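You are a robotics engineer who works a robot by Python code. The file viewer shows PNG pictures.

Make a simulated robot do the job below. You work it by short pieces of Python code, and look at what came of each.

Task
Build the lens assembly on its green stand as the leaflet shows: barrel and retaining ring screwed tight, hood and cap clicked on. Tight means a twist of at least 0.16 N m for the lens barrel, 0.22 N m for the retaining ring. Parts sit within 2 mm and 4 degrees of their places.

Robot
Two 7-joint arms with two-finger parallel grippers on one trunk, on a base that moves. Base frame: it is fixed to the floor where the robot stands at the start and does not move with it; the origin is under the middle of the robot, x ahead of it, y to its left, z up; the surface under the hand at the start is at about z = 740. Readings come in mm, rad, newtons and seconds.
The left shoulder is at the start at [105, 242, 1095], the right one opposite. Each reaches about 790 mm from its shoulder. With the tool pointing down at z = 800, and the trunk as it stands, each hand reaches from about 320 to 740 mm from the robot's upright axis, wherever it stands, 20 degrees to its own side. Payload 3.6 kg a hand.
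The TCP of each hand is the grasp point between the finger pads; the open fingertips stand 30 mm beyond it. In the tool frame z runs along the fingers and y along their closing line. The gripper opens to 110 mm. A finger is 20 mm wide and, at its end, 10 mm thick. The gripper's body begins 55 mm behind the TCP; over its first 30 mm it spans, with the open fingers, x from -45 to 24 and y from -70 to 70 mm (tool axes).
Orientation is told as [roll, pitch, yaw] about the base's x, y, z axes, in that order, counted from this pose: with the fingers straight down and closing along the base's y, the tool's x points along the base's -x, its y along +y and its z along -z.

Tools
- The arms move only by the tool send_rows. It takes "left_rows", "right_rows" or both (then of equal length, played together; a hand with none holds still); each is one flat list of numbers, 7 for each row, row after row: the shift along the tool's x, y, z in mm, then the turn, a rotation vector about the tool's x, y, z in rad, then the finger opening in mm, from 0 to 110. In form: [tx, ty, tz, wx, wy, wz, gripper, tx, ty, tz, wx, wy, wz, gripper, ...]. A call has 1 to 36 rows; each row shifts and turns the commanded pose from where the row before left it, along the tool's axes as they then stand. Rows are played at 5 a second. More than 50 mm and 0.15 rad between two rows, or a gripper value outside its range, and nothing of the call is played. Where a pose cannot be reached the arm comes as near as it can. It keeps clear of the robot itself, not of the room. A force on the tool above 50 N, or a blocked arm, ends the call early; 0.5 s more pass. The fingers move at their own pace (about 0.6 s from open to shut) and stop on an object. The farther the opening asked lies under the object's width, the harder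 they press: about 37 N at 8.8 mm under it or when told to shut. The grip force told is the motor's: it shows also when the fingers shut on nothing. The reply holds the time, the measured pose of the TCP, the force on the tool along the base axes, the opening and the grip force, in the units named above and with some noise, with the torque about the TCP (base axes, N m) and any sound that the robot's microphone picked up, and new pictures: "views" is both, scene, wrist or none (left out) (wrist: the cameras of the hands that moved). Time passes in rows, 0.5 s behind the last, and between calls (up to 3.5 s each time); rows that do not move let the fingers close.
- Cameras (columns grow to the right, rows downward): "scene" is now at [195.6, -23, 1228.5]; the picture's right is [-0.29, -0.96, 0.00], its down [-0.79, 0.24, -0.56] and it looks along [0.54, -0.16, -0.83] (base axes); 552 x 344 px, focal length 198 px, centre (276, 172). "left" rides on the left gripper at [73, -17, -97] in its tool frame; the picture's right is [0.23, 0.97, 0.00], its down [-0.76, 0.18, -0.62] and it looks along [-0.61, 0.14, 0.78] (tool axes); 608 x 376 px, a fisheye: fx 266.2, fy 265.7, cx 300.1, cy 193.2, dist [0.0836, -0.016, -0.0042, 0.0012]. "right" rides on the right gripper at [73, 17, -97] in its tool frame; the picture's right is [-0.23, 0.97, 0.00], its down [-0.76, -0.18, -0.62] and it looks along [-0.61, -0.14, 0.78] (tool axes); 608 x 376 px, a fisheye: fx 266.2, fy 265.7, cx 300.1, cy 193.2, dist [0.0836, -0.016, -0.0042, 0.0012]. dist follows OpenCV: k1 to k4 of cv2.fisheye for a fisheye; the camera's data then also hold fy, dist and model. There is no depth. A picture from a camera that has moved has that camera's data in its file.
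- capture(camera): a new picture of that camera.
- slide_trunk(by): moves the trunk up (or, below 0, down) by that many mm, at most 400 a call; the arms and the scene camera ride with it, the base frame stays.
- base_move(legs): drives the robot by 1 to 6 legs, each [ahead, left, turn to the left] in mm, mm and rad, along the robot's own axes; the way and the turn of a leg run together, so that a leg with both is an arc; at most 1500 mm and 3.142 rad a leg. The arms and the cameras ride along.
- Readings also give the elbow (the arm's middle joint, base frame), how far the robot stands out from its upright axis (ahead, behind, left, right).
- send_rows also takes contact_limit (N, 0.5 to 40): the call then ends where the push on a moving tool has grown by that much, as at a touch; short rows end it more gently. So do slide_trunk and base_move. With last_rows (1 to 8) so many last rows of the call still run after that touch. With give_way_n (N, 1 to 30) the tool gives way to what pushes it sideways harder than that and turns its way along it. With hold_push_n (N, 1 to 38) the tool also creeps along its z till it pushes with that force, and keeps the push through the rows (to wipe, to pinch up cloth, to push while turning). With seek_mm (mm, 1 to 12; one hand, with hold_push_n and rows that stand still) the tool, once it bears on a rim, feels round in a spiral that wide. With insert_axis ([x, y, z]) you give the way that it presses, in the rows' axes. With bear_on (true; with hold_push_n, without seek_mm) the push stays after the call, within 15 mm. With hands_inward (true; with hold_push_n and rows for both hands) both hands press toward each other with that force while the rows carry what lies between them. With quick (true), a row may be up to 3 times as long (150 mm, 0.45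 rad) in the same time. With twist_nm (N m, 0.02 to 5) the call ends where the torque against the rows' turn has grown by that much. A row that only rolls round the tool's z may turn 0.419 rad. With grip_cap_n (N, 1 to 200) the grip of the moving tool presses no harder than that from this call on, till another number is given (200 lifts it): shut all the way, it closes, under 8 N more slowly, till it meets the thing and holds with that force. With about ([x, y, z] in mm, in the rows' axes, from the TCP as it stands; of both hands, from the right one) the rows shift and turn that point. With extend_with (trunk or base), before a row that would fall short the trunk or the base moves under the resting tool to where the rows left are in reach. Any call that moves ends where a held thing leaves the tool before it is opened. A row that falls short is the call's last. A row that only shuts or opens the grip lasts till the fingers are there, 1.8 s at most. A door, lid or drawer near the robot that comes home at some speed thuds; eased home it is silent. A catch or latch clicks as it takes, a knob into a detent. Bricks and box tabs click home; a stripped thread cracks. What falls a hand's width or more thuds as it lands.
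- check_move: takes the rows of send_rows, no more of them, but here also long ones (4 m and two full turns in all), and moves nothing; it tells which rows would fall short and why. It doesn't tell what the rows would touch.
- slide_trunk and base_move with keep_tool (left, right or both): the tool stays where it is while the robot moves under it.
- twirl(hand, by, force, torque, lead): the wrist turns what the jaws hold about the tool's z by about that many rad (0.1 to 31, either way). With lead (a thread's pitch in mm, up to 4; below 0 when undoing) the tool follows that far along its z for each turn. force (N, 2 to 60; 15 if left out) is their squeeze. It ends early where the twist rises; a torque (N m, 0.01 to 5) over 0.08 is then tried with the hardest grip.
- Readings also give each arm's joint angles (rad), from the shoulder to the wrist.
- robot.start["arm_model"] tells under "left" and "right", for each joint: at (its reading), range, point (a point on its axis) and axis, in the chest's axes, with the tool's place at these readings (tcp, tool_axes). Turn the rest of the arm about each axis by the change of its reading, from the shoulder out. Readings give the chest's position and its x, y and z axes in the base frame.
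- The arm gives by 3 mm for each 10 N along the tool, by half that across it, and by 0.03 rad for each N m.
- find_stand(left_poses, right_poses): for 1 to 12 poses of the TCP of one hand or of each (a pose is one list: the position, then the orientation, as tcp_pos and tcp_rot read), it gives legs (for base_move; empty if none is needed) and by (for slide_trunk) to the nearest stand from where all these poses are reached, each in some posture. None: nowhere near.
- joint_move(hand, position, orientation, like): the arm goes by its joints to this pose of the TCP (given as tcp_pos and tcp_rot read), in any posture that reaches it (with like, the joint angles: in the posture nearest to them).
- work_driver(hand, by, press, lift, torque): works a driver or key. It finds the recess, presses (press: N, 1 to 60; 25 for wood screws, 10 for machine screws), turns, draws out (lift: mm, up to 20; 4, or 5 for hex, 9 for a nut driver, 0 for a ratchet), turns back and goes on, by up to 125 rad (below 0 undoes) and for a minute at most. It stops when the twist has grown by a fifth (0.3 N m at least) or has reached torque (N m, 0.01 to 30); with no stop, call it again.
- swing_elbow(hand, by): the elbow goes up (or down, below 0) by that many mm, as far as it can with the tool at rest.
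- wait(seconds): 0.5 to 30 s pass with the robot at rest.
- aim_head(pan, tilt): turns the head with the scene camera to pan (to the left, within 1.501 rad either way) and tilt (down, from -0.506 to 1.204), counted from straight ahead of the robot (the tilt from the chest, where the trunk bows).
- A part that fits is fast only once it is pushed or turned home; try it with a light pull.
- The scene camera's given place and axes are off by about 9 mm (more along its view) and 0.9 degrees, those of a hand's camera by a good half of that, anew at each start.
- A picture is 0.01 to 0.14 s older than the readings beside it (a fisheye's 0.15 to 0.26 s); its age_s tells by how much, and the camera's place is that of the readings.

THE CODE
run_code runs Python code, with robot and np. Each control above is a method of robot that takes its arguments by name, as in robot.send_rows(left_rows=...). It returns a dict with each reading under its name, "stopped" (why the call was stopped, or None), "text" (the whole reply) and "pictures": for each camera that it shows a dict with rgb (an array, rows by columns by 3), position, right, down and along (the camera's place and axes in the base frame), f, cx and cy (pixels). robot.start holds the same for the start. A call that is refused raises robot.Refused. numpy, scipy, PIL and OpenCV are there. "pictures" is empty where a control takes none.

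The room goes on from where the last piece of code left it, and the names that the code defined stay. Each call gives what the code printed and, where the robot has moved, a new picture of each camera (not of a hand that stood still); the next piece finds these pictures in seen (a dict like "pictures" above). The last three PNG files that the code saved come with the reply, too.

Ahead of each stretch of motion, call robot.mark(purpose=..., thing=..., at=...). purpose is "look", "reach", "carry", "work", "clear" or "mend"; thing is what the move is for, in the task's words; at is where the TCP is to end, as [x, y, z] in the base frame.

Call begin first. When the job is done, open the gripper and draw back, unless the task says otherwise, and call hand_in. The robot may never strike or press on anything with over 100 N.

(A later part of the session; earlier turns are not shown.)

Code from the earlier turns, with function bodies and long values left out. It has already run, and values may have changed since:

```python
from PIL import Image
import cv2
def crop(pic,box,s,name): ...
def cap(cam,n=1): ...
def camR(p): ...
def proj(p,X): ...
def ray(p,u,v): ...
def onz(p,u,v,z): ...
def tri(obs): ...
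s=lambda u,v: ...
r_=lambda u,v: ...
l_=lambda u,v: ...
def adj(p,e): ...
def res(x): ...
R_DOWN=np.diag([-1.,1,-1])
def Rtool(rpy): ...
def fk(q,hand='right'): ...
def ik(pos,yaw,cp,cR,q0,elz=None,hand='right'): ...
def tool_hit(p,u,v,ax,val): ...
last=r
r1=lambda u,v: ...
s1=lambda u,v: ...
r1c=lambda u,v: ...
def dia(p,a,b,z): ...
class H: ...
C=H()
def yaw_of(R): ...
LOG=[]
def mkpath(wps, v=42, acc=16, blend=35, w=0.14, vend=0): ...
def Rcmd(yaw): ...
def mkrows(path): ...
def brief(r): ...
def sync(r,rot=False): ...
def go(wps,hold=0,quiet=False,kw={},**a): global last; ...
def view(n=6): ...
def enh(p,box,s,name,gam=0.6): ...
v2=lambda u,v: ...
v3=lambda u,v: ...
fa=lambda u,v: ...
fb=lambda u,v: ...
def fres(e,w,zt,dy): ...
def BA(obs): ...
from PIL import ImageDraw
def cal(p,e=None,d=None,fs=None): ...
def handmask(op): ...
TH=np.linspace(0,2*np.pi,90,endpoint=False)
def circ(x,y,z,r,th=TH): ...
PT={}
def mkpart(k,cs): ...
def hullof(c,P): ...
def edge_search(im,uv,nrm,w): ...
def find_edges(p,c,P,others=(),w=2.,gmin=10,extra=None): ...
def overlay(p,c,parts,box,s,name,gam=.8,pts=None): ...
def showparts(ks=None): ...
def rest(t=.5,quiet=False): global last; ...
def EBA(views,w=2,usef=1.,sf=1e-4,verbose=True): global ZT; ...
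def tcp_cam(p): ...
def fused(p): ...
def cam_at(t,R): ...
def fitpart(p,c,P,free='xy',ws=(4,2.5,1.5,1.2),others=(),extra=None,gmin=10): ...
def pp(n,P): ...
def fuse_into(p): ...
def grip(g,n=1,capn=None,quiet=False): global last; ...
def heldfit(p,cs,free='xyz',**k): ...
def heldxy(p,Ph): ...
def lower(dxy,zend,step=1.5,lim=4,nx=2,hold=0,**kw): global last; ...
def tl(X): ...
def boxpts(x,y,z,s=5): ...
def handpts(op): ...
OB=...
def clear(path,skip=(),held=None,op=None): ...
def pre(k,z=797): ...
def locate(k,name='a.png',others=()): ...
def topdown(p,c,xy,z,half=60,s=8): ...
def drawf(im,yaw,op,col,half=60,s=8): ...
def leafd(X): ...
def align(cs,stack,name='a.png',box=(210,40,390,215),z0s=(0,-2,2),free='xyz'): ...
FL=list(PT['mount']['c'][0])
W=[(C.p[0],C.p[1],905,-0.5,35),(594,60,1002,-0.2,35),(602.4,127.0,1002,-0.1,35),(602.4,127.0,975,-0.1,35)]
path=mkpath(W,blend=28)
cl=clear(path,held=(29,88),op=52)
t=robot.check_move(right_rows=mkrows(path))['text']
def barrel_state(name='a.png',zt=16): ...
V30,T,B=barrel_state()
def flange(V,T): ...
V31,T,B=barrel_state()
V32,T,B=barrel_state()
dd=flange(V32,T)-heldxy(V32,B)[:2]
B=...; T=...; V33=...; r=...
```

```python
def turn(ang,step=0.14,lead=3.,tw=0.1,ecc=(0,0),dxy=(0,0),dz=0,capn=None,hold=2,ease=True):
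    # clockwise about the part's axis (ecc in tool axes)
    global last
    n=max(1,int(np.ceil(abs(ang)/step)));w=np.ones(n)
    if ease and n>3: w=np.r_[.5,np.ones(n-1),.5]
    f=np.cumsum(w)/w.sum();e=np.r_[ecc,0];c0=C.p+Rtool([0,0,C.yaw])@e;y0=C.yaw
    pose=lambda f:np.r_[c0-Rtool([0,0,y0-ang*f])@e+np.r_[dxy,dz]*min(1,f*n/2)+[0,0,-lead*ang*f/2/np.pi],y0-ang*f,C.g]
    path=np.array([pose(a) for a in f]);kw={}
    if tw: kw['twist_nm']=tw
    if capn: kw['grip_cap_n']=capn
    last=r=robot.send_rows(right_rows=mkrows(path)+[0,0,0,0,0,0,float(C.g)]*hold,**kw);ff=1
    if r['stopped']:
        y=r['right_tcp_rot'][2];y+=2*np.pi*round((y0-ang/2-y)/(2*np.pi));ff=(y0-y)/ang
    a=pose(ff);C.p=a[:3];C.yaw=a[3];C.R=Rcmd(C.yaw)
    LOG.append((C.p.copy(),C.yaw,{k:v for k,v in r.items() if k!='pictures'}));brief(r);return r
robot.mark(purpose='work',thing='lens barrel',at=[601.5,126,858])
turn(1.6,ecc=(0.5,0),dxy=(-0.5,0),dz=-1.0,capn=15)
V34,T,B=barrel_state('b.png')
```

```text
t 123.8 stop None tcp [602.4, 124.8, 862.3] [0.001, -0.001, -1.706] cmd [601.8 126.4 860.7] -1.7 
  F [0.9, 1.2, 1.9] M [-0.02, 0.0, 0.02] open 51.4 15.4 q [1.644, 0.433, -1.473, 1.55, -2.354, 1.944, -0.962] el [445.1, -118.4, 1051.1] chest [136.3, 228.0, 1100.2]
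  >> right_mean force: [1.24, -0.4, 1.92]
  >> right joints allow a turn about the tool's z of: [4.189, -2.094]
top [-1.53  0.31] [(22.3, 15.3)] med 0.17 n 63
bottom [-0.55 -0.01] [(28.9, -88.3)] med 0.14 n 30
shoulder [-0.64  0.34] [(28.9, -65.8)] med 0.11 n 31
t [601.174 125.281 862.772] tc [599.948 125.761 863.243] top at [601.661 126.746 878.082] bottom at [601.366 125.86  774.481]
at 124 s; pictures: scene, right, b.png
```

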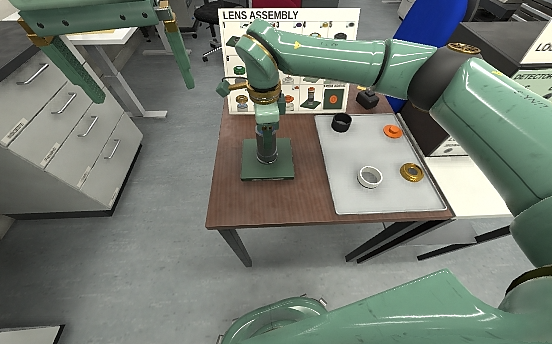

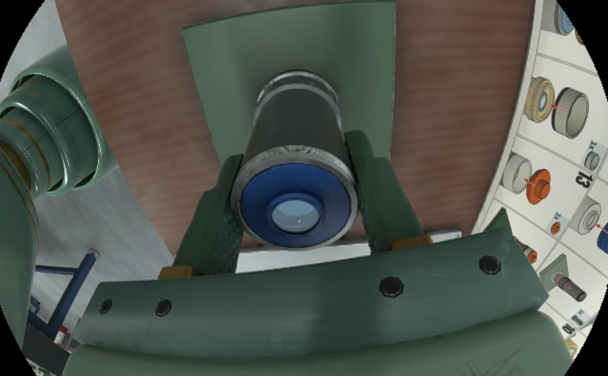

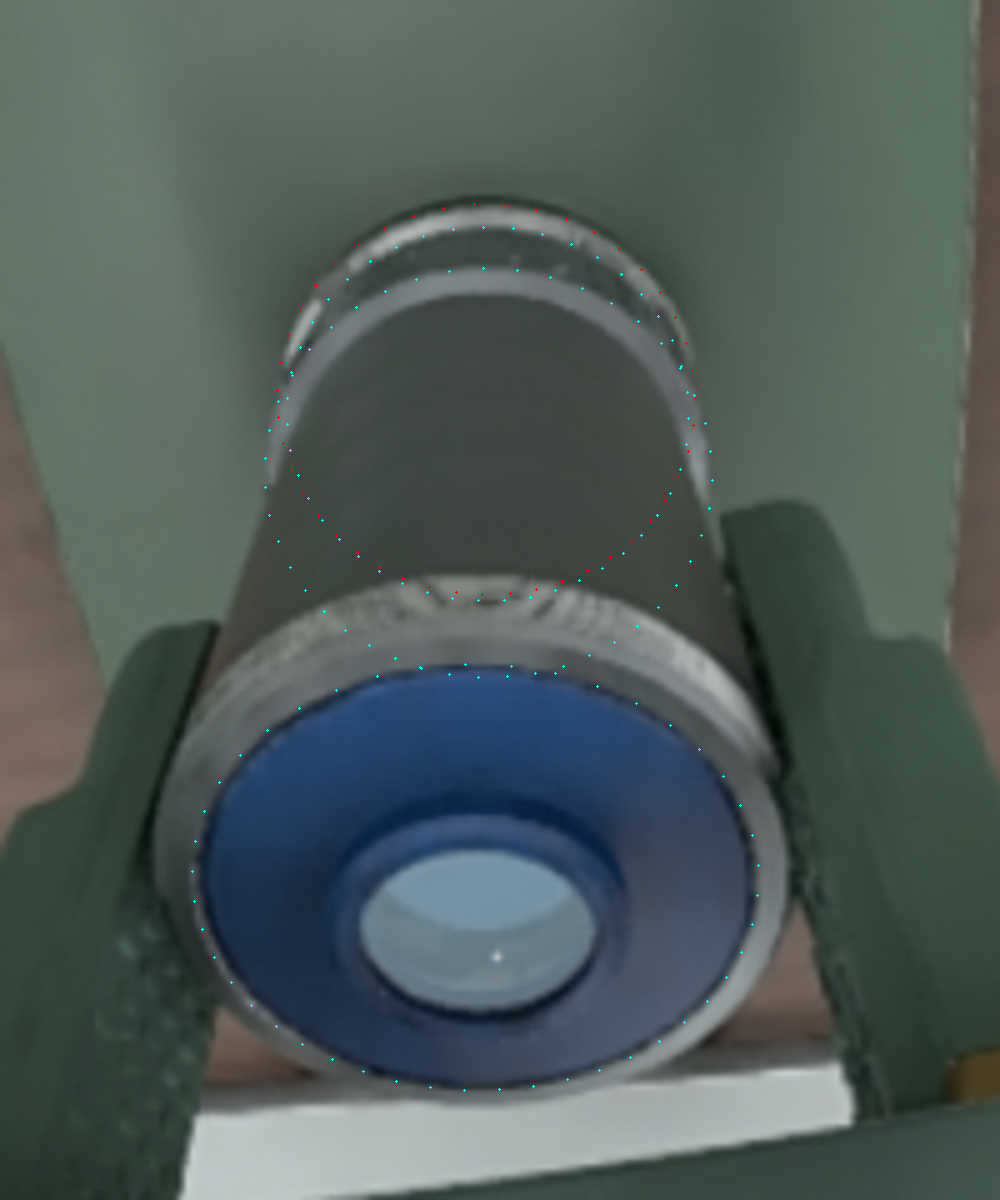

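```python
def bluez(V):
    ch=cam_at(np.zeros(3),R_DOWN);best=None
    for z in (18,20,22,24):
        try: Q=fitpart(V,ch,{'xy':np.array([-.7,.2]),'c':[[9,z,'near']]},'xy',ws=(3,2,1.2))
        except Exception: continue
        if best is None or Q['n']/Q['med']>best['n']/best['med']: best=Q
    im=V['rgb'].astype(float);col=im[190:215,292:300].mean(1)[:,1];g=np.diff(col);i=g.argmax();return round(190+i+1+.5*(g[i-1]-g[i+1])/(g[i-1]-2*g[i]+g[i+1]),2)
turn(2.0,ecc=(0.5,0),dxy=(0.2,0),lead=2)
V35,T,B=barrel_state('b.png');print([bluez(V) for V in (V33,V34,V35)])
```

```text
t 127.5 stop None tcp [600.8, 126.5, 863.3] [0.0, 0.0, 2.579] cmd [601.6 127.2 860.1] -3.7 
  F [1.5, -0.9, 2.0] M [0.03, -0.04, -0.06] open 51.4 15.4 q [1.552, 0.417, -1.339, 1.55, -2.519, 2.082, 0.944] el [441.3, -117.2, 1024.8] chest [136.6, 228.0, 1099.6]
  >> right_mean force: [2.04, -0.95, 2.31]
  >> right joints allow a turn about the tool's z of: [2.269, -4.189]
top [-0.28  0.31] [(22.3, 14.0)] med 0.32 n 68
bottom [-2.24  2.01] [(28.9, -89.6)] med 0.38 n 22
shoulder [-0.92 -0.96] [(28.9, -67.1)] med 0.27 n 26
t [599.814 126.205 863.132] tc [598.827 125.91  862.964] top at [599.864 125.793 877.17 ] bottom at [600.721 123.302 773.571]
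[np.float64(200.75), np.float64(200.22), np.float64(200.37)]
at 128 s; pictures: scene, right, b.png
```

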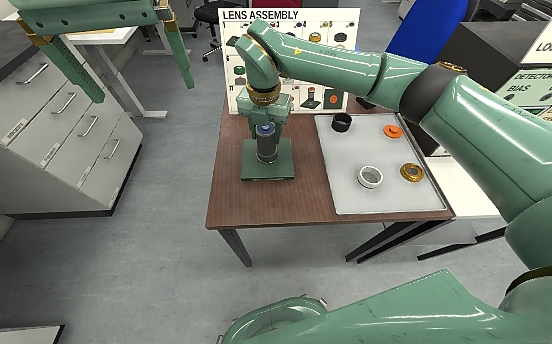

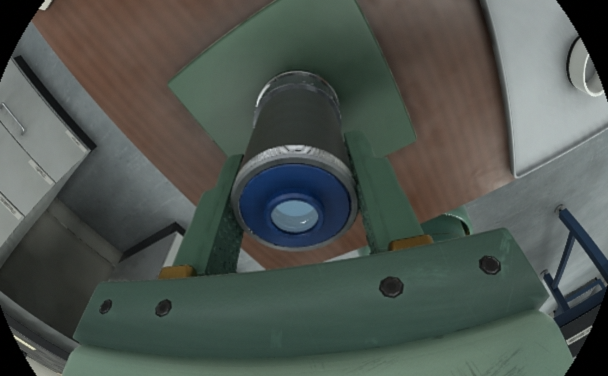

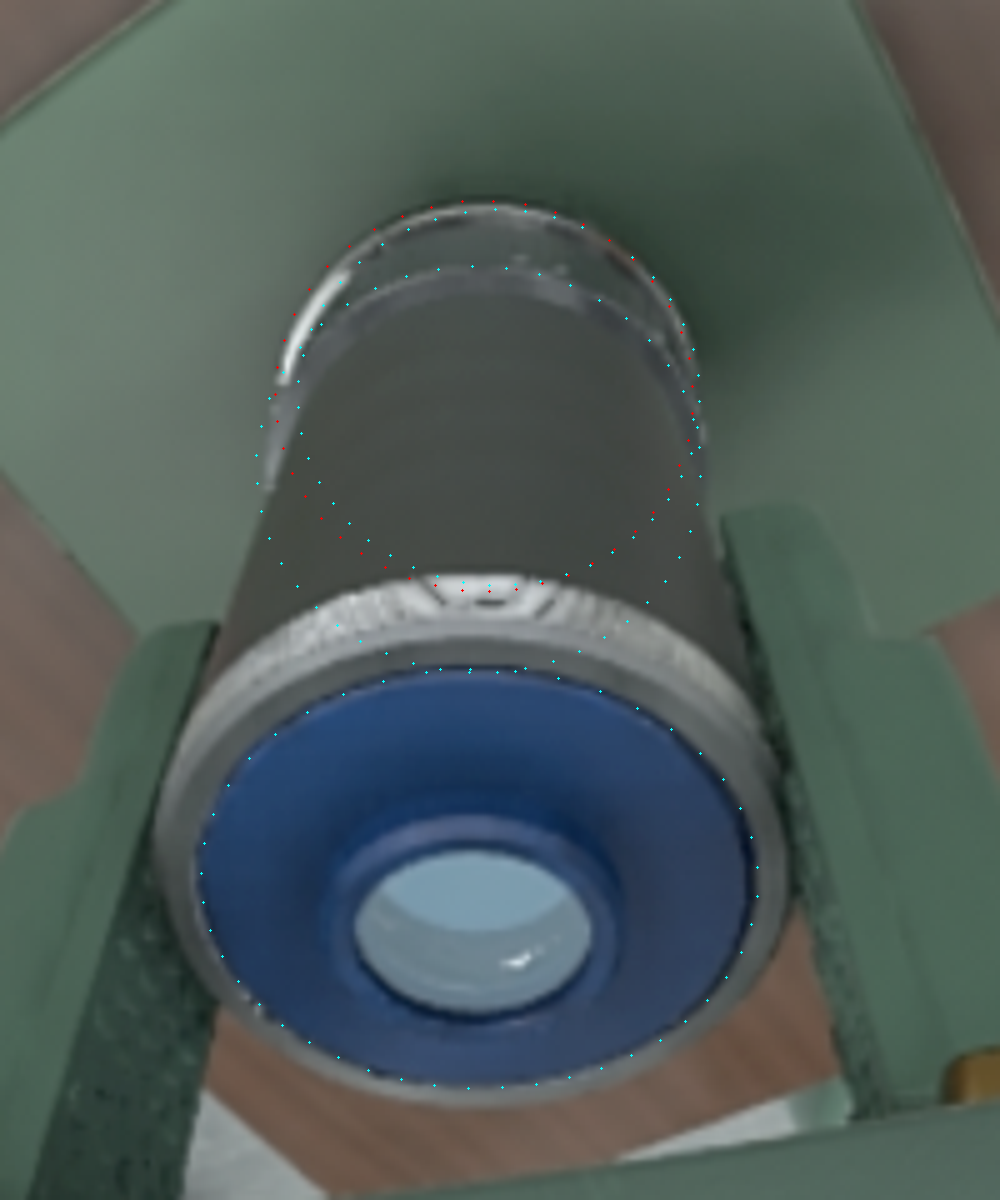

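```python
turn(2.1,ecc=(0.5,0),dxy=(0.3,-0.1),lead=2)
V36,T,B=barrel_state('b.png');print([bluez(V) for V in (V33,V34,V35,V36)])
L5=cap('left',8);crop(L5,(110,40,210,140),9,'a.png')
S5=cap('scene',4);crop(S5,(235,110,300,185),12,'c.png')
```

```text
t 131.2 stop None tcp [602.0, 126.2, 863.7] [0.0, 0.001, 0.477] cmd [602.8 127.  859.4] -5.8 
  F [-2.2, 0.1, -2.0] M [0.02, -0.06, -0.03] open 51.4 15.1 q [1.484, 0.398, -1.244, 1.545, -2.644, 2.182, 2.967] el [439.2, -111.4, 1009.6] chest [136.2, 228.1, 1100.1]
  >> right_mean force: [-2.13, -0.08, -0.66]
  >> right joints allow a turn about the tool's z of: [0.175, -6.283]
top [-1.39  0.19] [(22.3, 15.2)] med 0.14 n 69
bottom [-0.68 -0.08] [(28.9, -88.4)] med 0.09 n 27
shoulder [-0.93 -0.18] [(28.9, -65.9)] med 0.16 n 28
t [601.551 125.964 862.952] tc [601.103 125.729 862.203] top at [600.243 125.507 878.158] bottom at [600.904 125.549 774.557]
[np.float64(200.75), np.float64(200.22), np.float64(200.37), np.float64(201.89)]
at 131 s; pictures: scene, right, b.png, a.png, c.png
```

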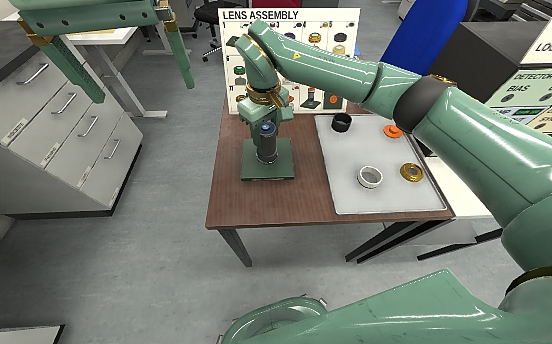

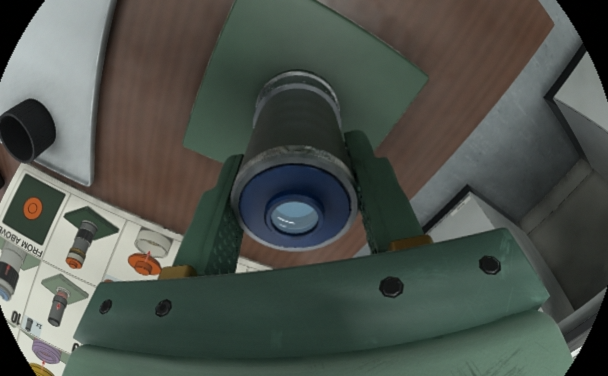

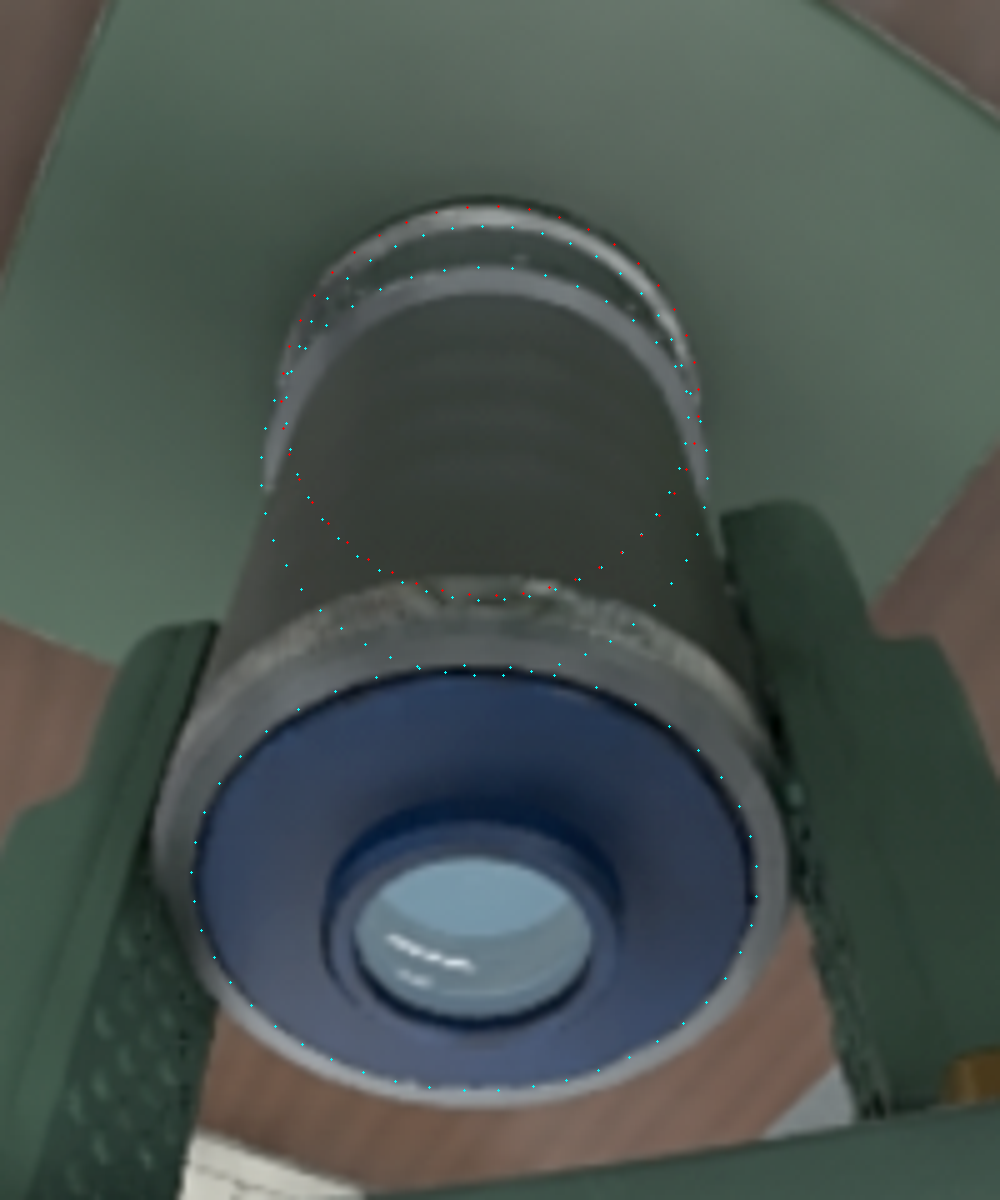

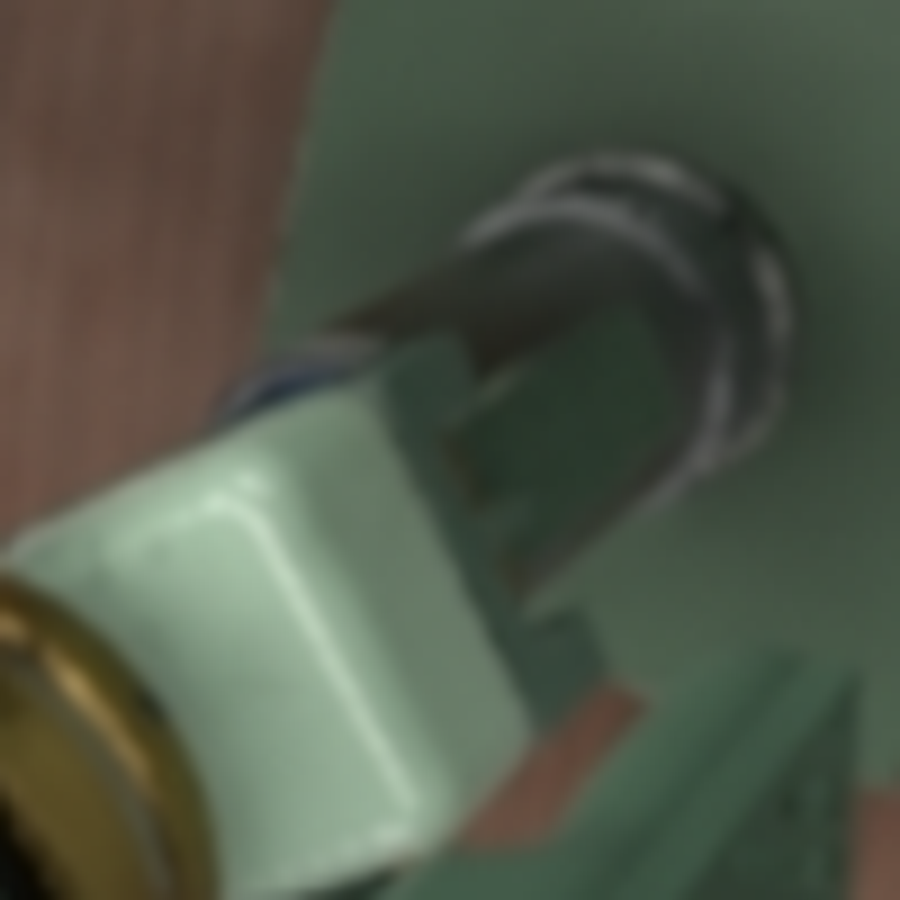

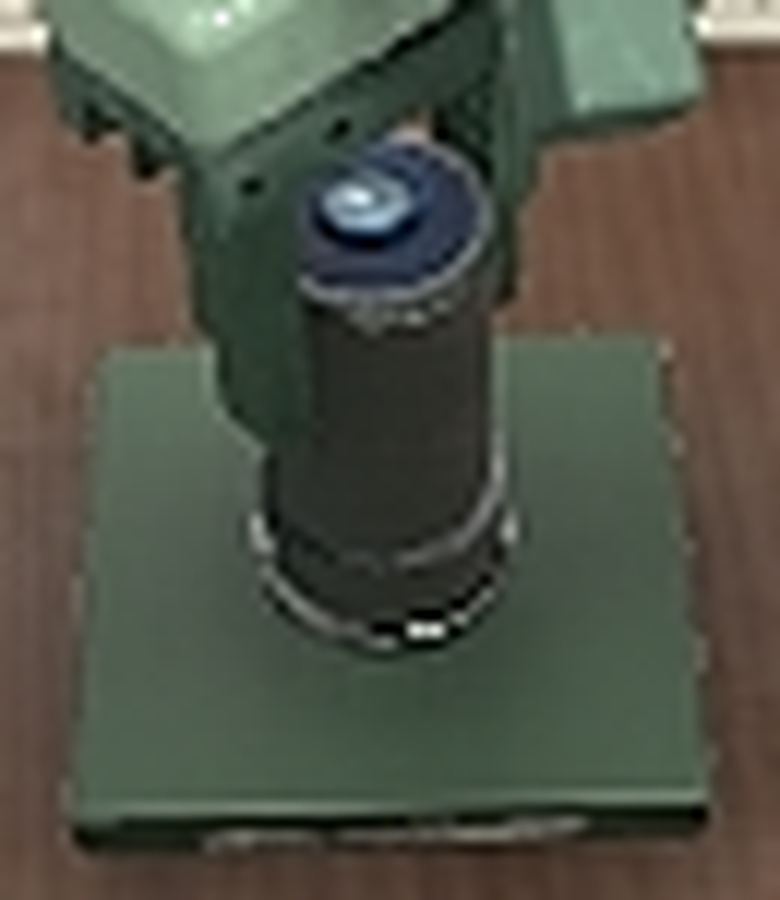

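```python
def rollback(ang,hold=2):
    global last
    n=int(np.ceil(ang/0.39));w=np.r_[.33,.67,np.ones(n-2),.67,.33];w=w/w.sum()*ang;rows=[]
    for a in w: rows+=[0,0,0,0,0,-float(a),float(C.g)]
    last=r=robot.send_rows(right_rows=rows+[0,0,0,0,0,0,float(C.g)]*hold);C.yaw+=ang;C.R=Rcmd(C.yaw);brief(r);return r
grip(62,1)
rollback(5.8)
V37,T,B=barrel_state('b.png');print(bluez(V37),flange(V37,T))
```

```text
t 131.8 stop None tcp [601.8, 126.5, 863.2] [0.0, 0.001, 0.477] cmd [602.8 127.  859.4] -5.8 
  F [0.5, 0.8, 0.2] M [0.01, -0.03, -0.03] open 62.3 0.0 q [1.484, 0.398, -1.244, 1.545, -2.644, 2.18, 2.969] el [439.2, -111.4, 1009.6] chest [136.4, 228.1, 1100.1]
  >> right_mean force: [-0.84, 0.08, -0.44]
  >> right joints allow a turn about the tool's z of: [0.175, -6.283]
t 135.7 stop None tcp [602.3, 125.5, 860.5] [0.003, -0.002, -0.001] cmd [602.8 127.  859.4] -0.0 
  F [-0.7, -0.1, 0.4] M [-0.01, 0.0, 0.01] open 62.3 0.1 q [1.972, 0.389, -1.95, 1.546, -1.84, 1.496, -2.475] el [448.5, -107.7, 1133.8] chest [136.3, 228.0, 1100.1]
  >> right_mean force: [-0.19, 0.05, -0.14]
  >> right joints allow a turn about the tool's z of: [5.934, -0.524]
top [-1.89  0.37] [(22.3, 16.9)] med 0.09 n 75
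bottom [-1.34 -0.19] [(28.9, -86.7)] med 0.08 n 33
shoulder [-1.45 -0.15] [(28.9, -64.2)] med 0.12 n 32
t [601.865 125.898 860.893] tc [601.43  126.297 861.286] top at [599.942 126.224 877.749] bottom at [600.719 125.937 774.149]
Traceback (most recent call last):
  File "code54", line 9, in <module>
    V37,T,B=barrel_state('b.png');print(bluez(V37),flange(V37,T))
                                                   ~~~~~~^^^^^^^
  File "code49", line 5, in flange
    Pm=fitpart(V,cam_at(V['t'],V['R']),{'xy':PT['mount']['xy'],'c':[FL]},'xy',extra=cv2.dilate(m,np.ones((5,5),np.uint8)),ws=(2.5,1.5,1.2));pp('flange',Pm);return Pm['xy']
  File "code16", line 19, in fitpart
    o=least_squares(res,np.zeros(3+2*len(P['c'])),loss='cauchy',f_scale=.3*w);P=mk(o.x)
  File "code16", line 18, in res
    Q=mk(x);return np.r_[np.concatenate([((proj(c,circ(*Q['xy'],Q['c'][j][1],Q['c'][j][0],th))-uv)*nr).sum(1) for j,th,uv,nr in Es]),x*.02]
                         ~~~~~~~~~~~~~~^^^^^^^^^^^^^^^^^^^^^^^^^^^^^^^^^^^^^^^^^^^^^^^^^^^^^^^^^^^^^^^^^^^^^^^^^^^^^^^^^^^^^^^^^^^^^
ValueError: need at least one array to concatenate
at 136 s; pictures: scene, right, b.png
```

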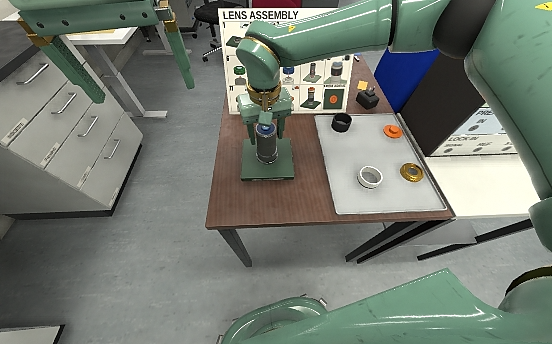

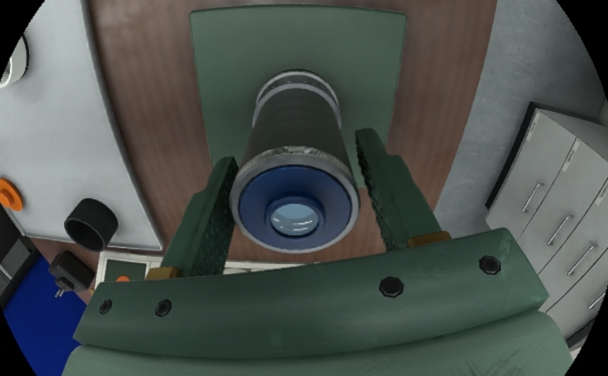

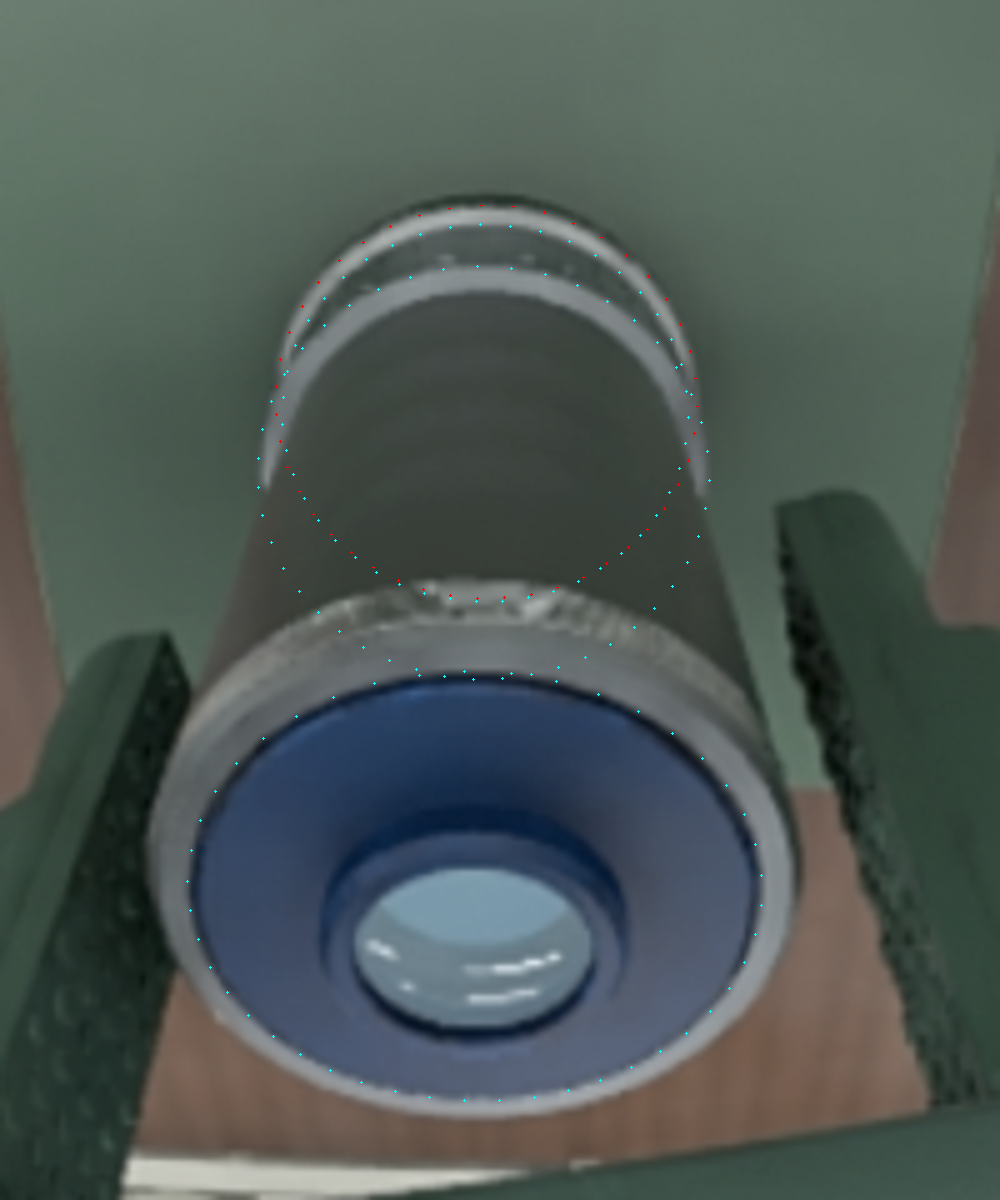

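```python
def pturn(ang,step=0.14,push=4,tw=0.1,hold=2,capn=None,ease=True):
    global last
    n=max(1,int(np.ceil(abs(ang)/step)));w=np.ones(n)
    if ease and n>3: w=np.r_[.5,np.ones(n-1),.5]
    w=w/w.sum()*ang;rows=[];kw={}
    for a in w: rows+=[0,0,0,0,0,float(a),float(C.g)]
    if tw: kw['twist_nm']=tw
    if push: kw['hold_push_n']=push
    if capn: kw['grip_cap_n']=capn
    z0=last['right_tcp_pos'][2]
    last=r=robot.send_rows(right_rows=rows+[0,0,0,0,0,0,float(C.g)]*hold,**kw)
    y=r['right_tcp_rot'][2];y+=2*np.pi*round((C.yaw-ang/2-y)/(2*np.pi))
    C.yaw=y if r['stopped'] else C.yaw-ang;C.R=Rcmd(C.yaw);C.p[2]+=r['right_tcp_pos'][2]-z0
    LOG.append((C.p.copy(),C.yaw,{k:v for k,v in r.items() if k!='pictures'}));brief(r);return r
C.g=35
lower([-1.1,-0.1],C.p[2]-0.01,step=0.004,lim=None,hold=3)
Va=view(4);print(bluez(Va))
pturn(3.0)
V38,T,B=barrel_state('b.png');print(bluez(V38))
```

```text
t 137.7 stop None tcp [600.4, 126.0, 861.4] [0.001, 0.0, -0.001] cmd [601.7 126.9 859.4] -0.0 
  F [2.0, -0.2, 0.0] M [-0.01, -0.01, -0.01] open 51.1 14.7 q [1.974, 0.389, -1.95, 1.552, -1.84, 1.497, -2.47] el [447.9, -109.8, 1135.5] chest [136.6, 228.0, 1100.0]
  >> right_mean force: [0.23, -0.46, 0.26]
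  >> right joints allow a turn about the tool's z of: [5.934, -0.524]
206.2
t 142.9 stop None tcp [602.8, 126.5, 860.2] [0.0, 0.002, -2.999] cmd [601.7 126.9 858.2] -3.0 
  F [4.4, 1.1, 2.7] M [-0.02, 0.1, 0.01] open 51.1 15.3 q [1.801, 0.428, -1.702, 1.545, -2.107, 1.726, 0.445] el [449.0, -114.8, 1089.0] chest [136.6, 228.2, 1100.0]
  >> right_mean force: [4.45, 0.38, 2.64]
  >> right joints allow a turn about the tool's z of: [2.967, -3.491]
top [-0.64  0.4 ] [(22.3, 16.7)] med 0.1 n 67
bottom [-0.45  1.71] [(28.9, -86.9)] med 0.47 n 27
shoulder [-0.    0.45] [(28.9, -64.4)] med 0.14 n 29
t [601.37  126.212 860.405] tc [599.94  125.924 860.611] top at [602.011 125.933 877.087] bottom at [602.31  124.463 773.489]
206.18
at 143 s; pictures: scene, right, b.png
```

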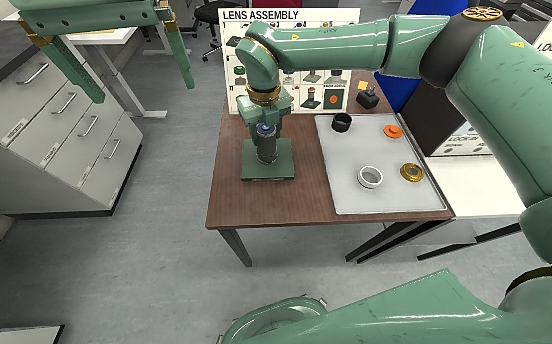

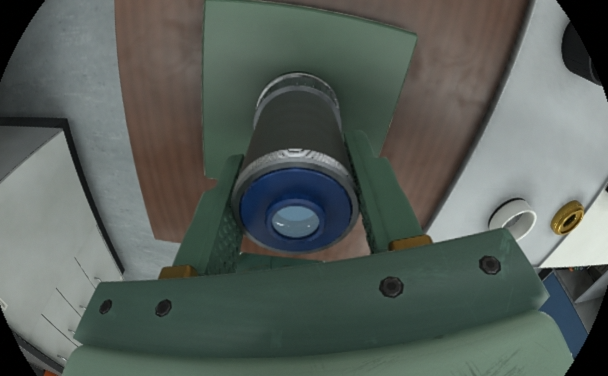

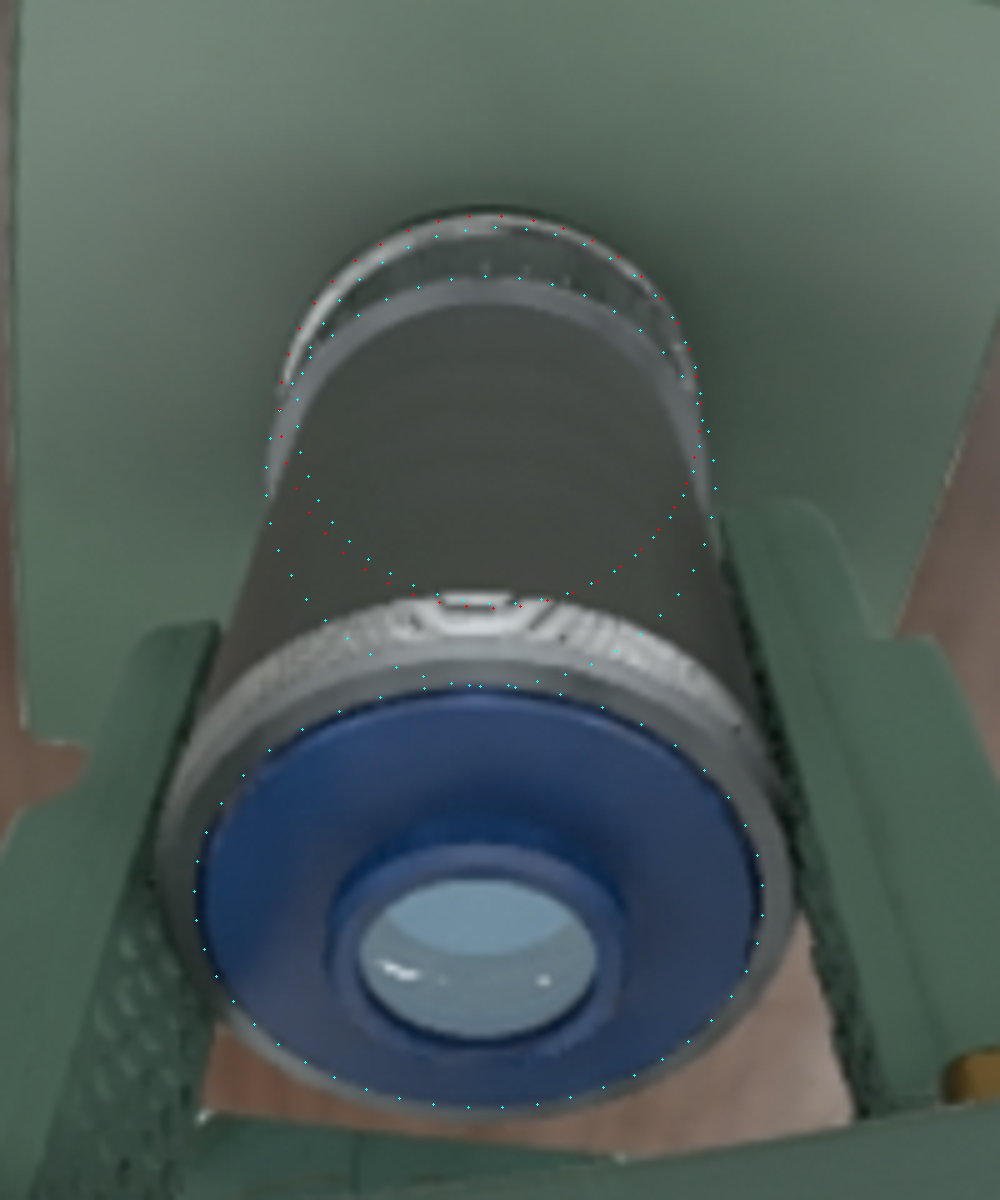

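```python
def strip(Vs,name,box=(285,135,307,262),s=9):
    ims=[cv2.resize((255*(V['rgb'][box[1]:box[3],box[0]:box[2]]/255.)**.7).astype(np.uint8),None,fx=s,fy=s,interpolation=cv2.INTER_CUBIC) for V in Vs]
    Image.fromarray(np.hstack(ims)).save(name)
strip([V33,V34,V35,V36,V37,Va,V38],'a.png')
strip([V33,V34,V35,V36,V37,Va,V38],'b.png',(290,62,304,100),15)
```

```text
at 143 s; pictures: a.png, b.png
```

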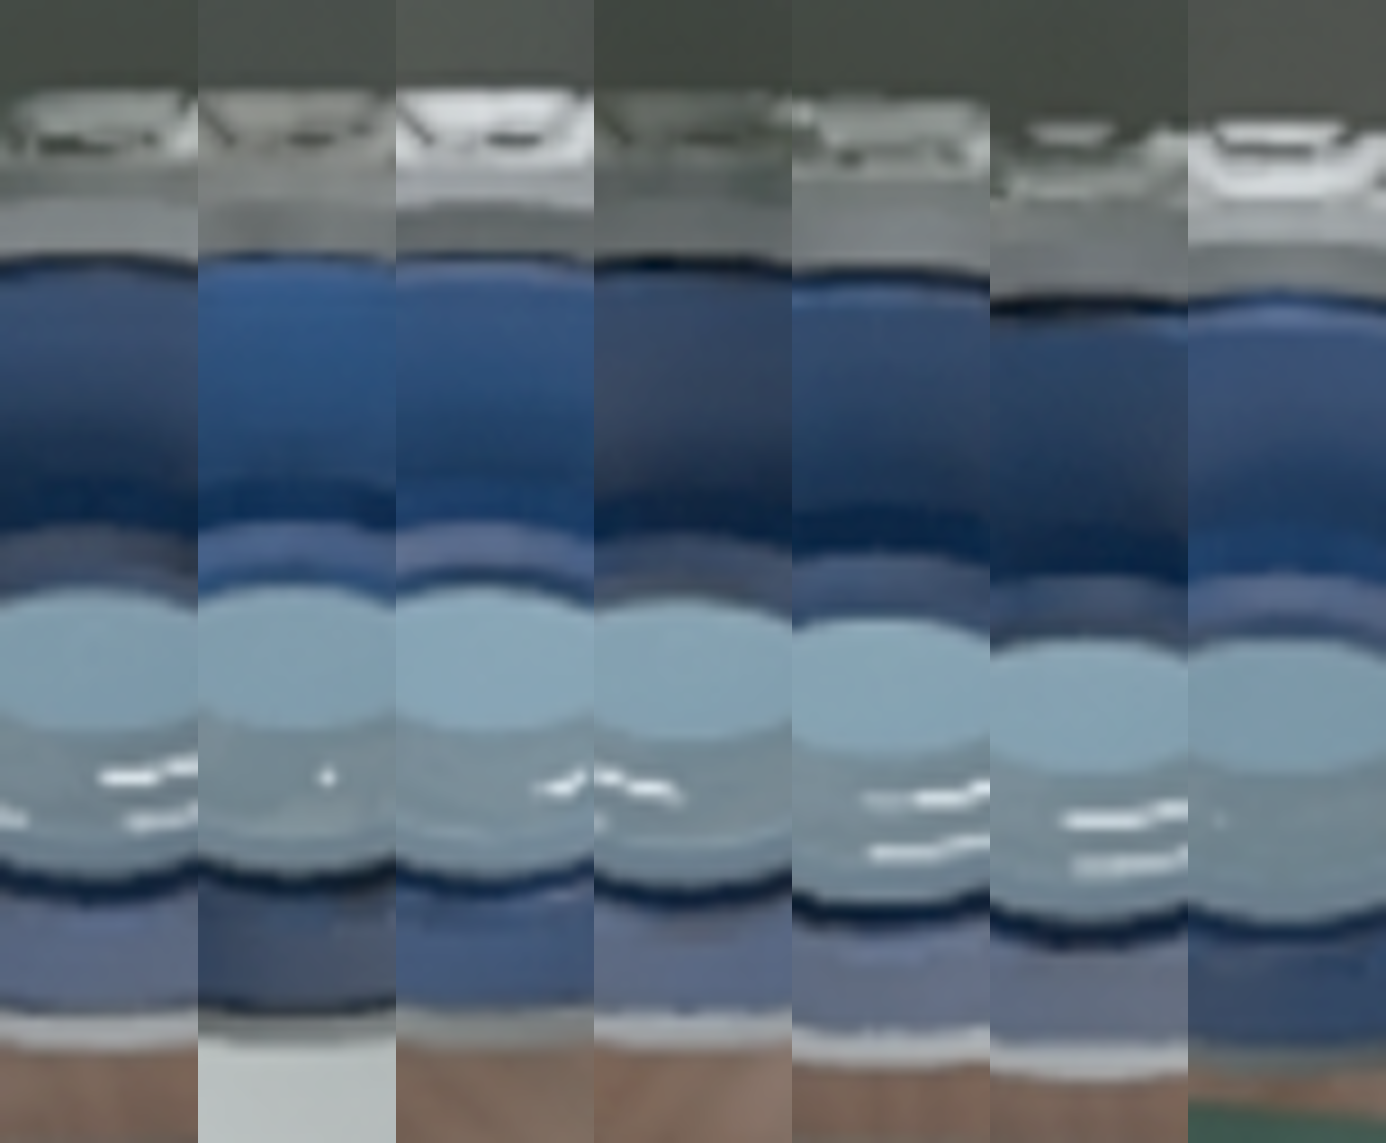

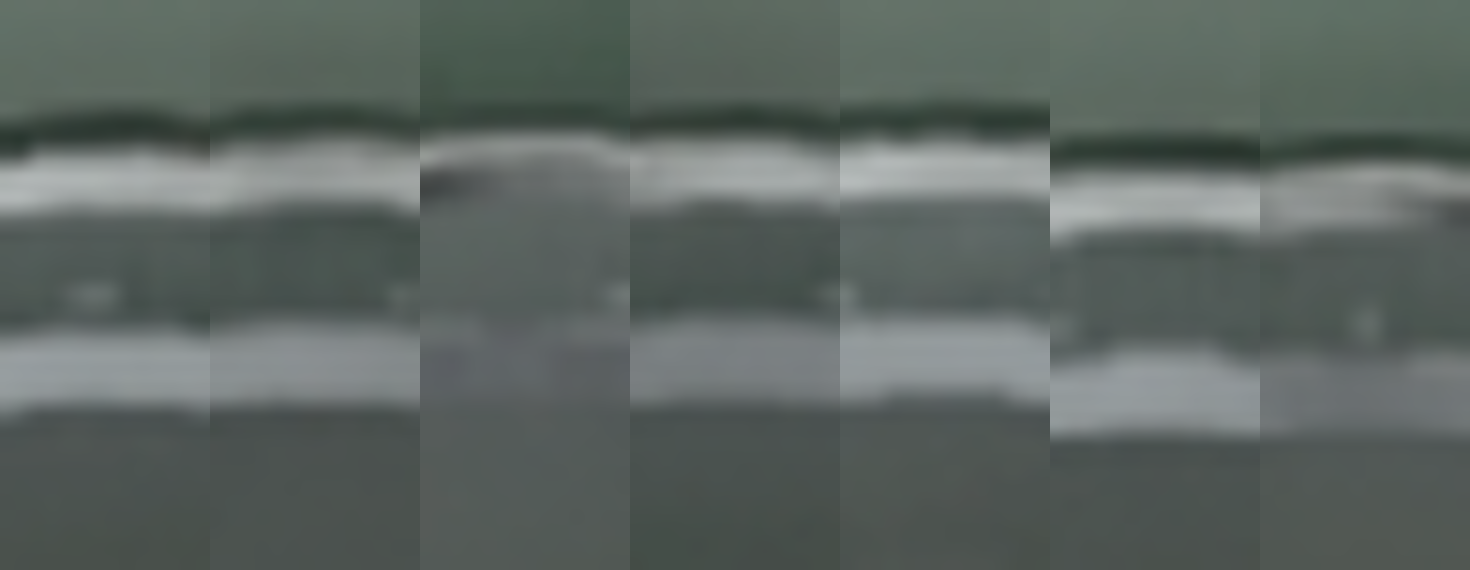

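```python
r=pturn(2.8)
V39,T,B=barrel_state('b.png');print(bluez(V39))
if not r['stopped']:
    grip(62,1,quiet=True);rollback(5.8,hold=0);grip(35,2)
    Vb=view(4);r=pturn(3.0);V40,T,B=barrel_state('b.png');strip([V33,V36,V38,V39,Vb,V40],'a.png')
```

```text
t 147.8 stop None tcp [600.2, 127.1, 859.4] [0.0, -0.001, 0.481] cmd [601.7 126.9 857.4] -5.8 
  F [0.9, -0.9, 3.0] M [-0.03, 0.0, 0.03] open 51.1 14.2 q [1.529, 0.414, -1.318, 1.548, -2.55, 2.1, 3.028] el [442.7, -112.4, 1023.2] chest [136.1, 228.1, 1100.1]
  >> right_mean force: [0.58, -0.97, 4.74]
  >> right joints allow a turn about the tool's z of: [0.175, -6.283]
top [-2.99  0.13] [(22.3, 20.1)] med 0.34 n 55
bottom [-3.04  0.19] [(28.9, -83.5)] med 0.17 n 30
shoulder [-3.49  0.81] [(28.9, -61.0)] med 0.2 n 10
t [600.127 127.61  859.508] tc [600.054 128.12  859.615] top at [597.407 126.356 879.584] bottom at [597.375 126.351 775.984]
208.0
t 152.3 stop None tcp [599.5, 125.7, 857.3] [0.005, -0.001, -0.005] cmd [601.7 126.9 857.4] -0.0 
  F [0.6, 0.2, -0.2] M [0.0, 0.02, -0.01] open 62.3 0.0 q [1.976, 0.386, -1.965, 1.548, -1.826, 1.477, -2.463] el [449.4, -107.3, 1136.6] chest [136.2, 228.1, 1100.5]
  >> right joints allow a turn about the tool's z of: [5.934, -0.524]
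t 153.4 stop None tcp [599.6, 126.9, 859.0] [0.003, 0.0, -0.003] cmd [601.7 126.9 857.4] -0.0 
  F [-2.2, 0.0, 1.2] M [-0.06, -0.01, 0.01] open 51.7 14.8 q [1.976, 0.384, -1.965, 1.546, -1.826, 1.478, -2.466] el [450.4, -106.3, 1137.0] chest [135.6, 230.2, 1099.7]
  >> right_mean force: [-1.1, 0.04, 0.9]
  >> right joints allow a turn about the tool's z of: [5.934, -0.524]
t 158.6 stop None tcp [601.8, 126.3, 857.7] [0.0, 0.003, -3.003] cmd [601.7 126.9 856.1] -3.0 
  F [5.0, 0.9, 3.6] M [0.01, 0.03, 0.04] open 51.5 14.5 q [1.808, 0.426, -1.724, 1.545, -2.086, 1.698, 0.461] el [449.6, -113.1, 1091.6] chest [136.0, 228.5, 1102.4]
  >> right_mean force: [4.22, 0.12, 4.54]
  >> right joints allow a turn about the tool's z of: [2.967, -3.491]
top [-5.21  0.27] [(22.3, 23.0)] med 0.33 n 43
bottom [-2.89  1.29] [(28.9, -80.6)] med 0.12 n 32
shoulder [-5.44  2.69] [(28.9, -58.1)] med 0.29 n 22
t [601.738 126.408 857.555] tc [601.676 126.516 857.41 ] top at [606.864 126.871 880.6  ] bottom at [605.035 125.508 776.994]
at 159 s; pictures: scene, b.png, a.png
```

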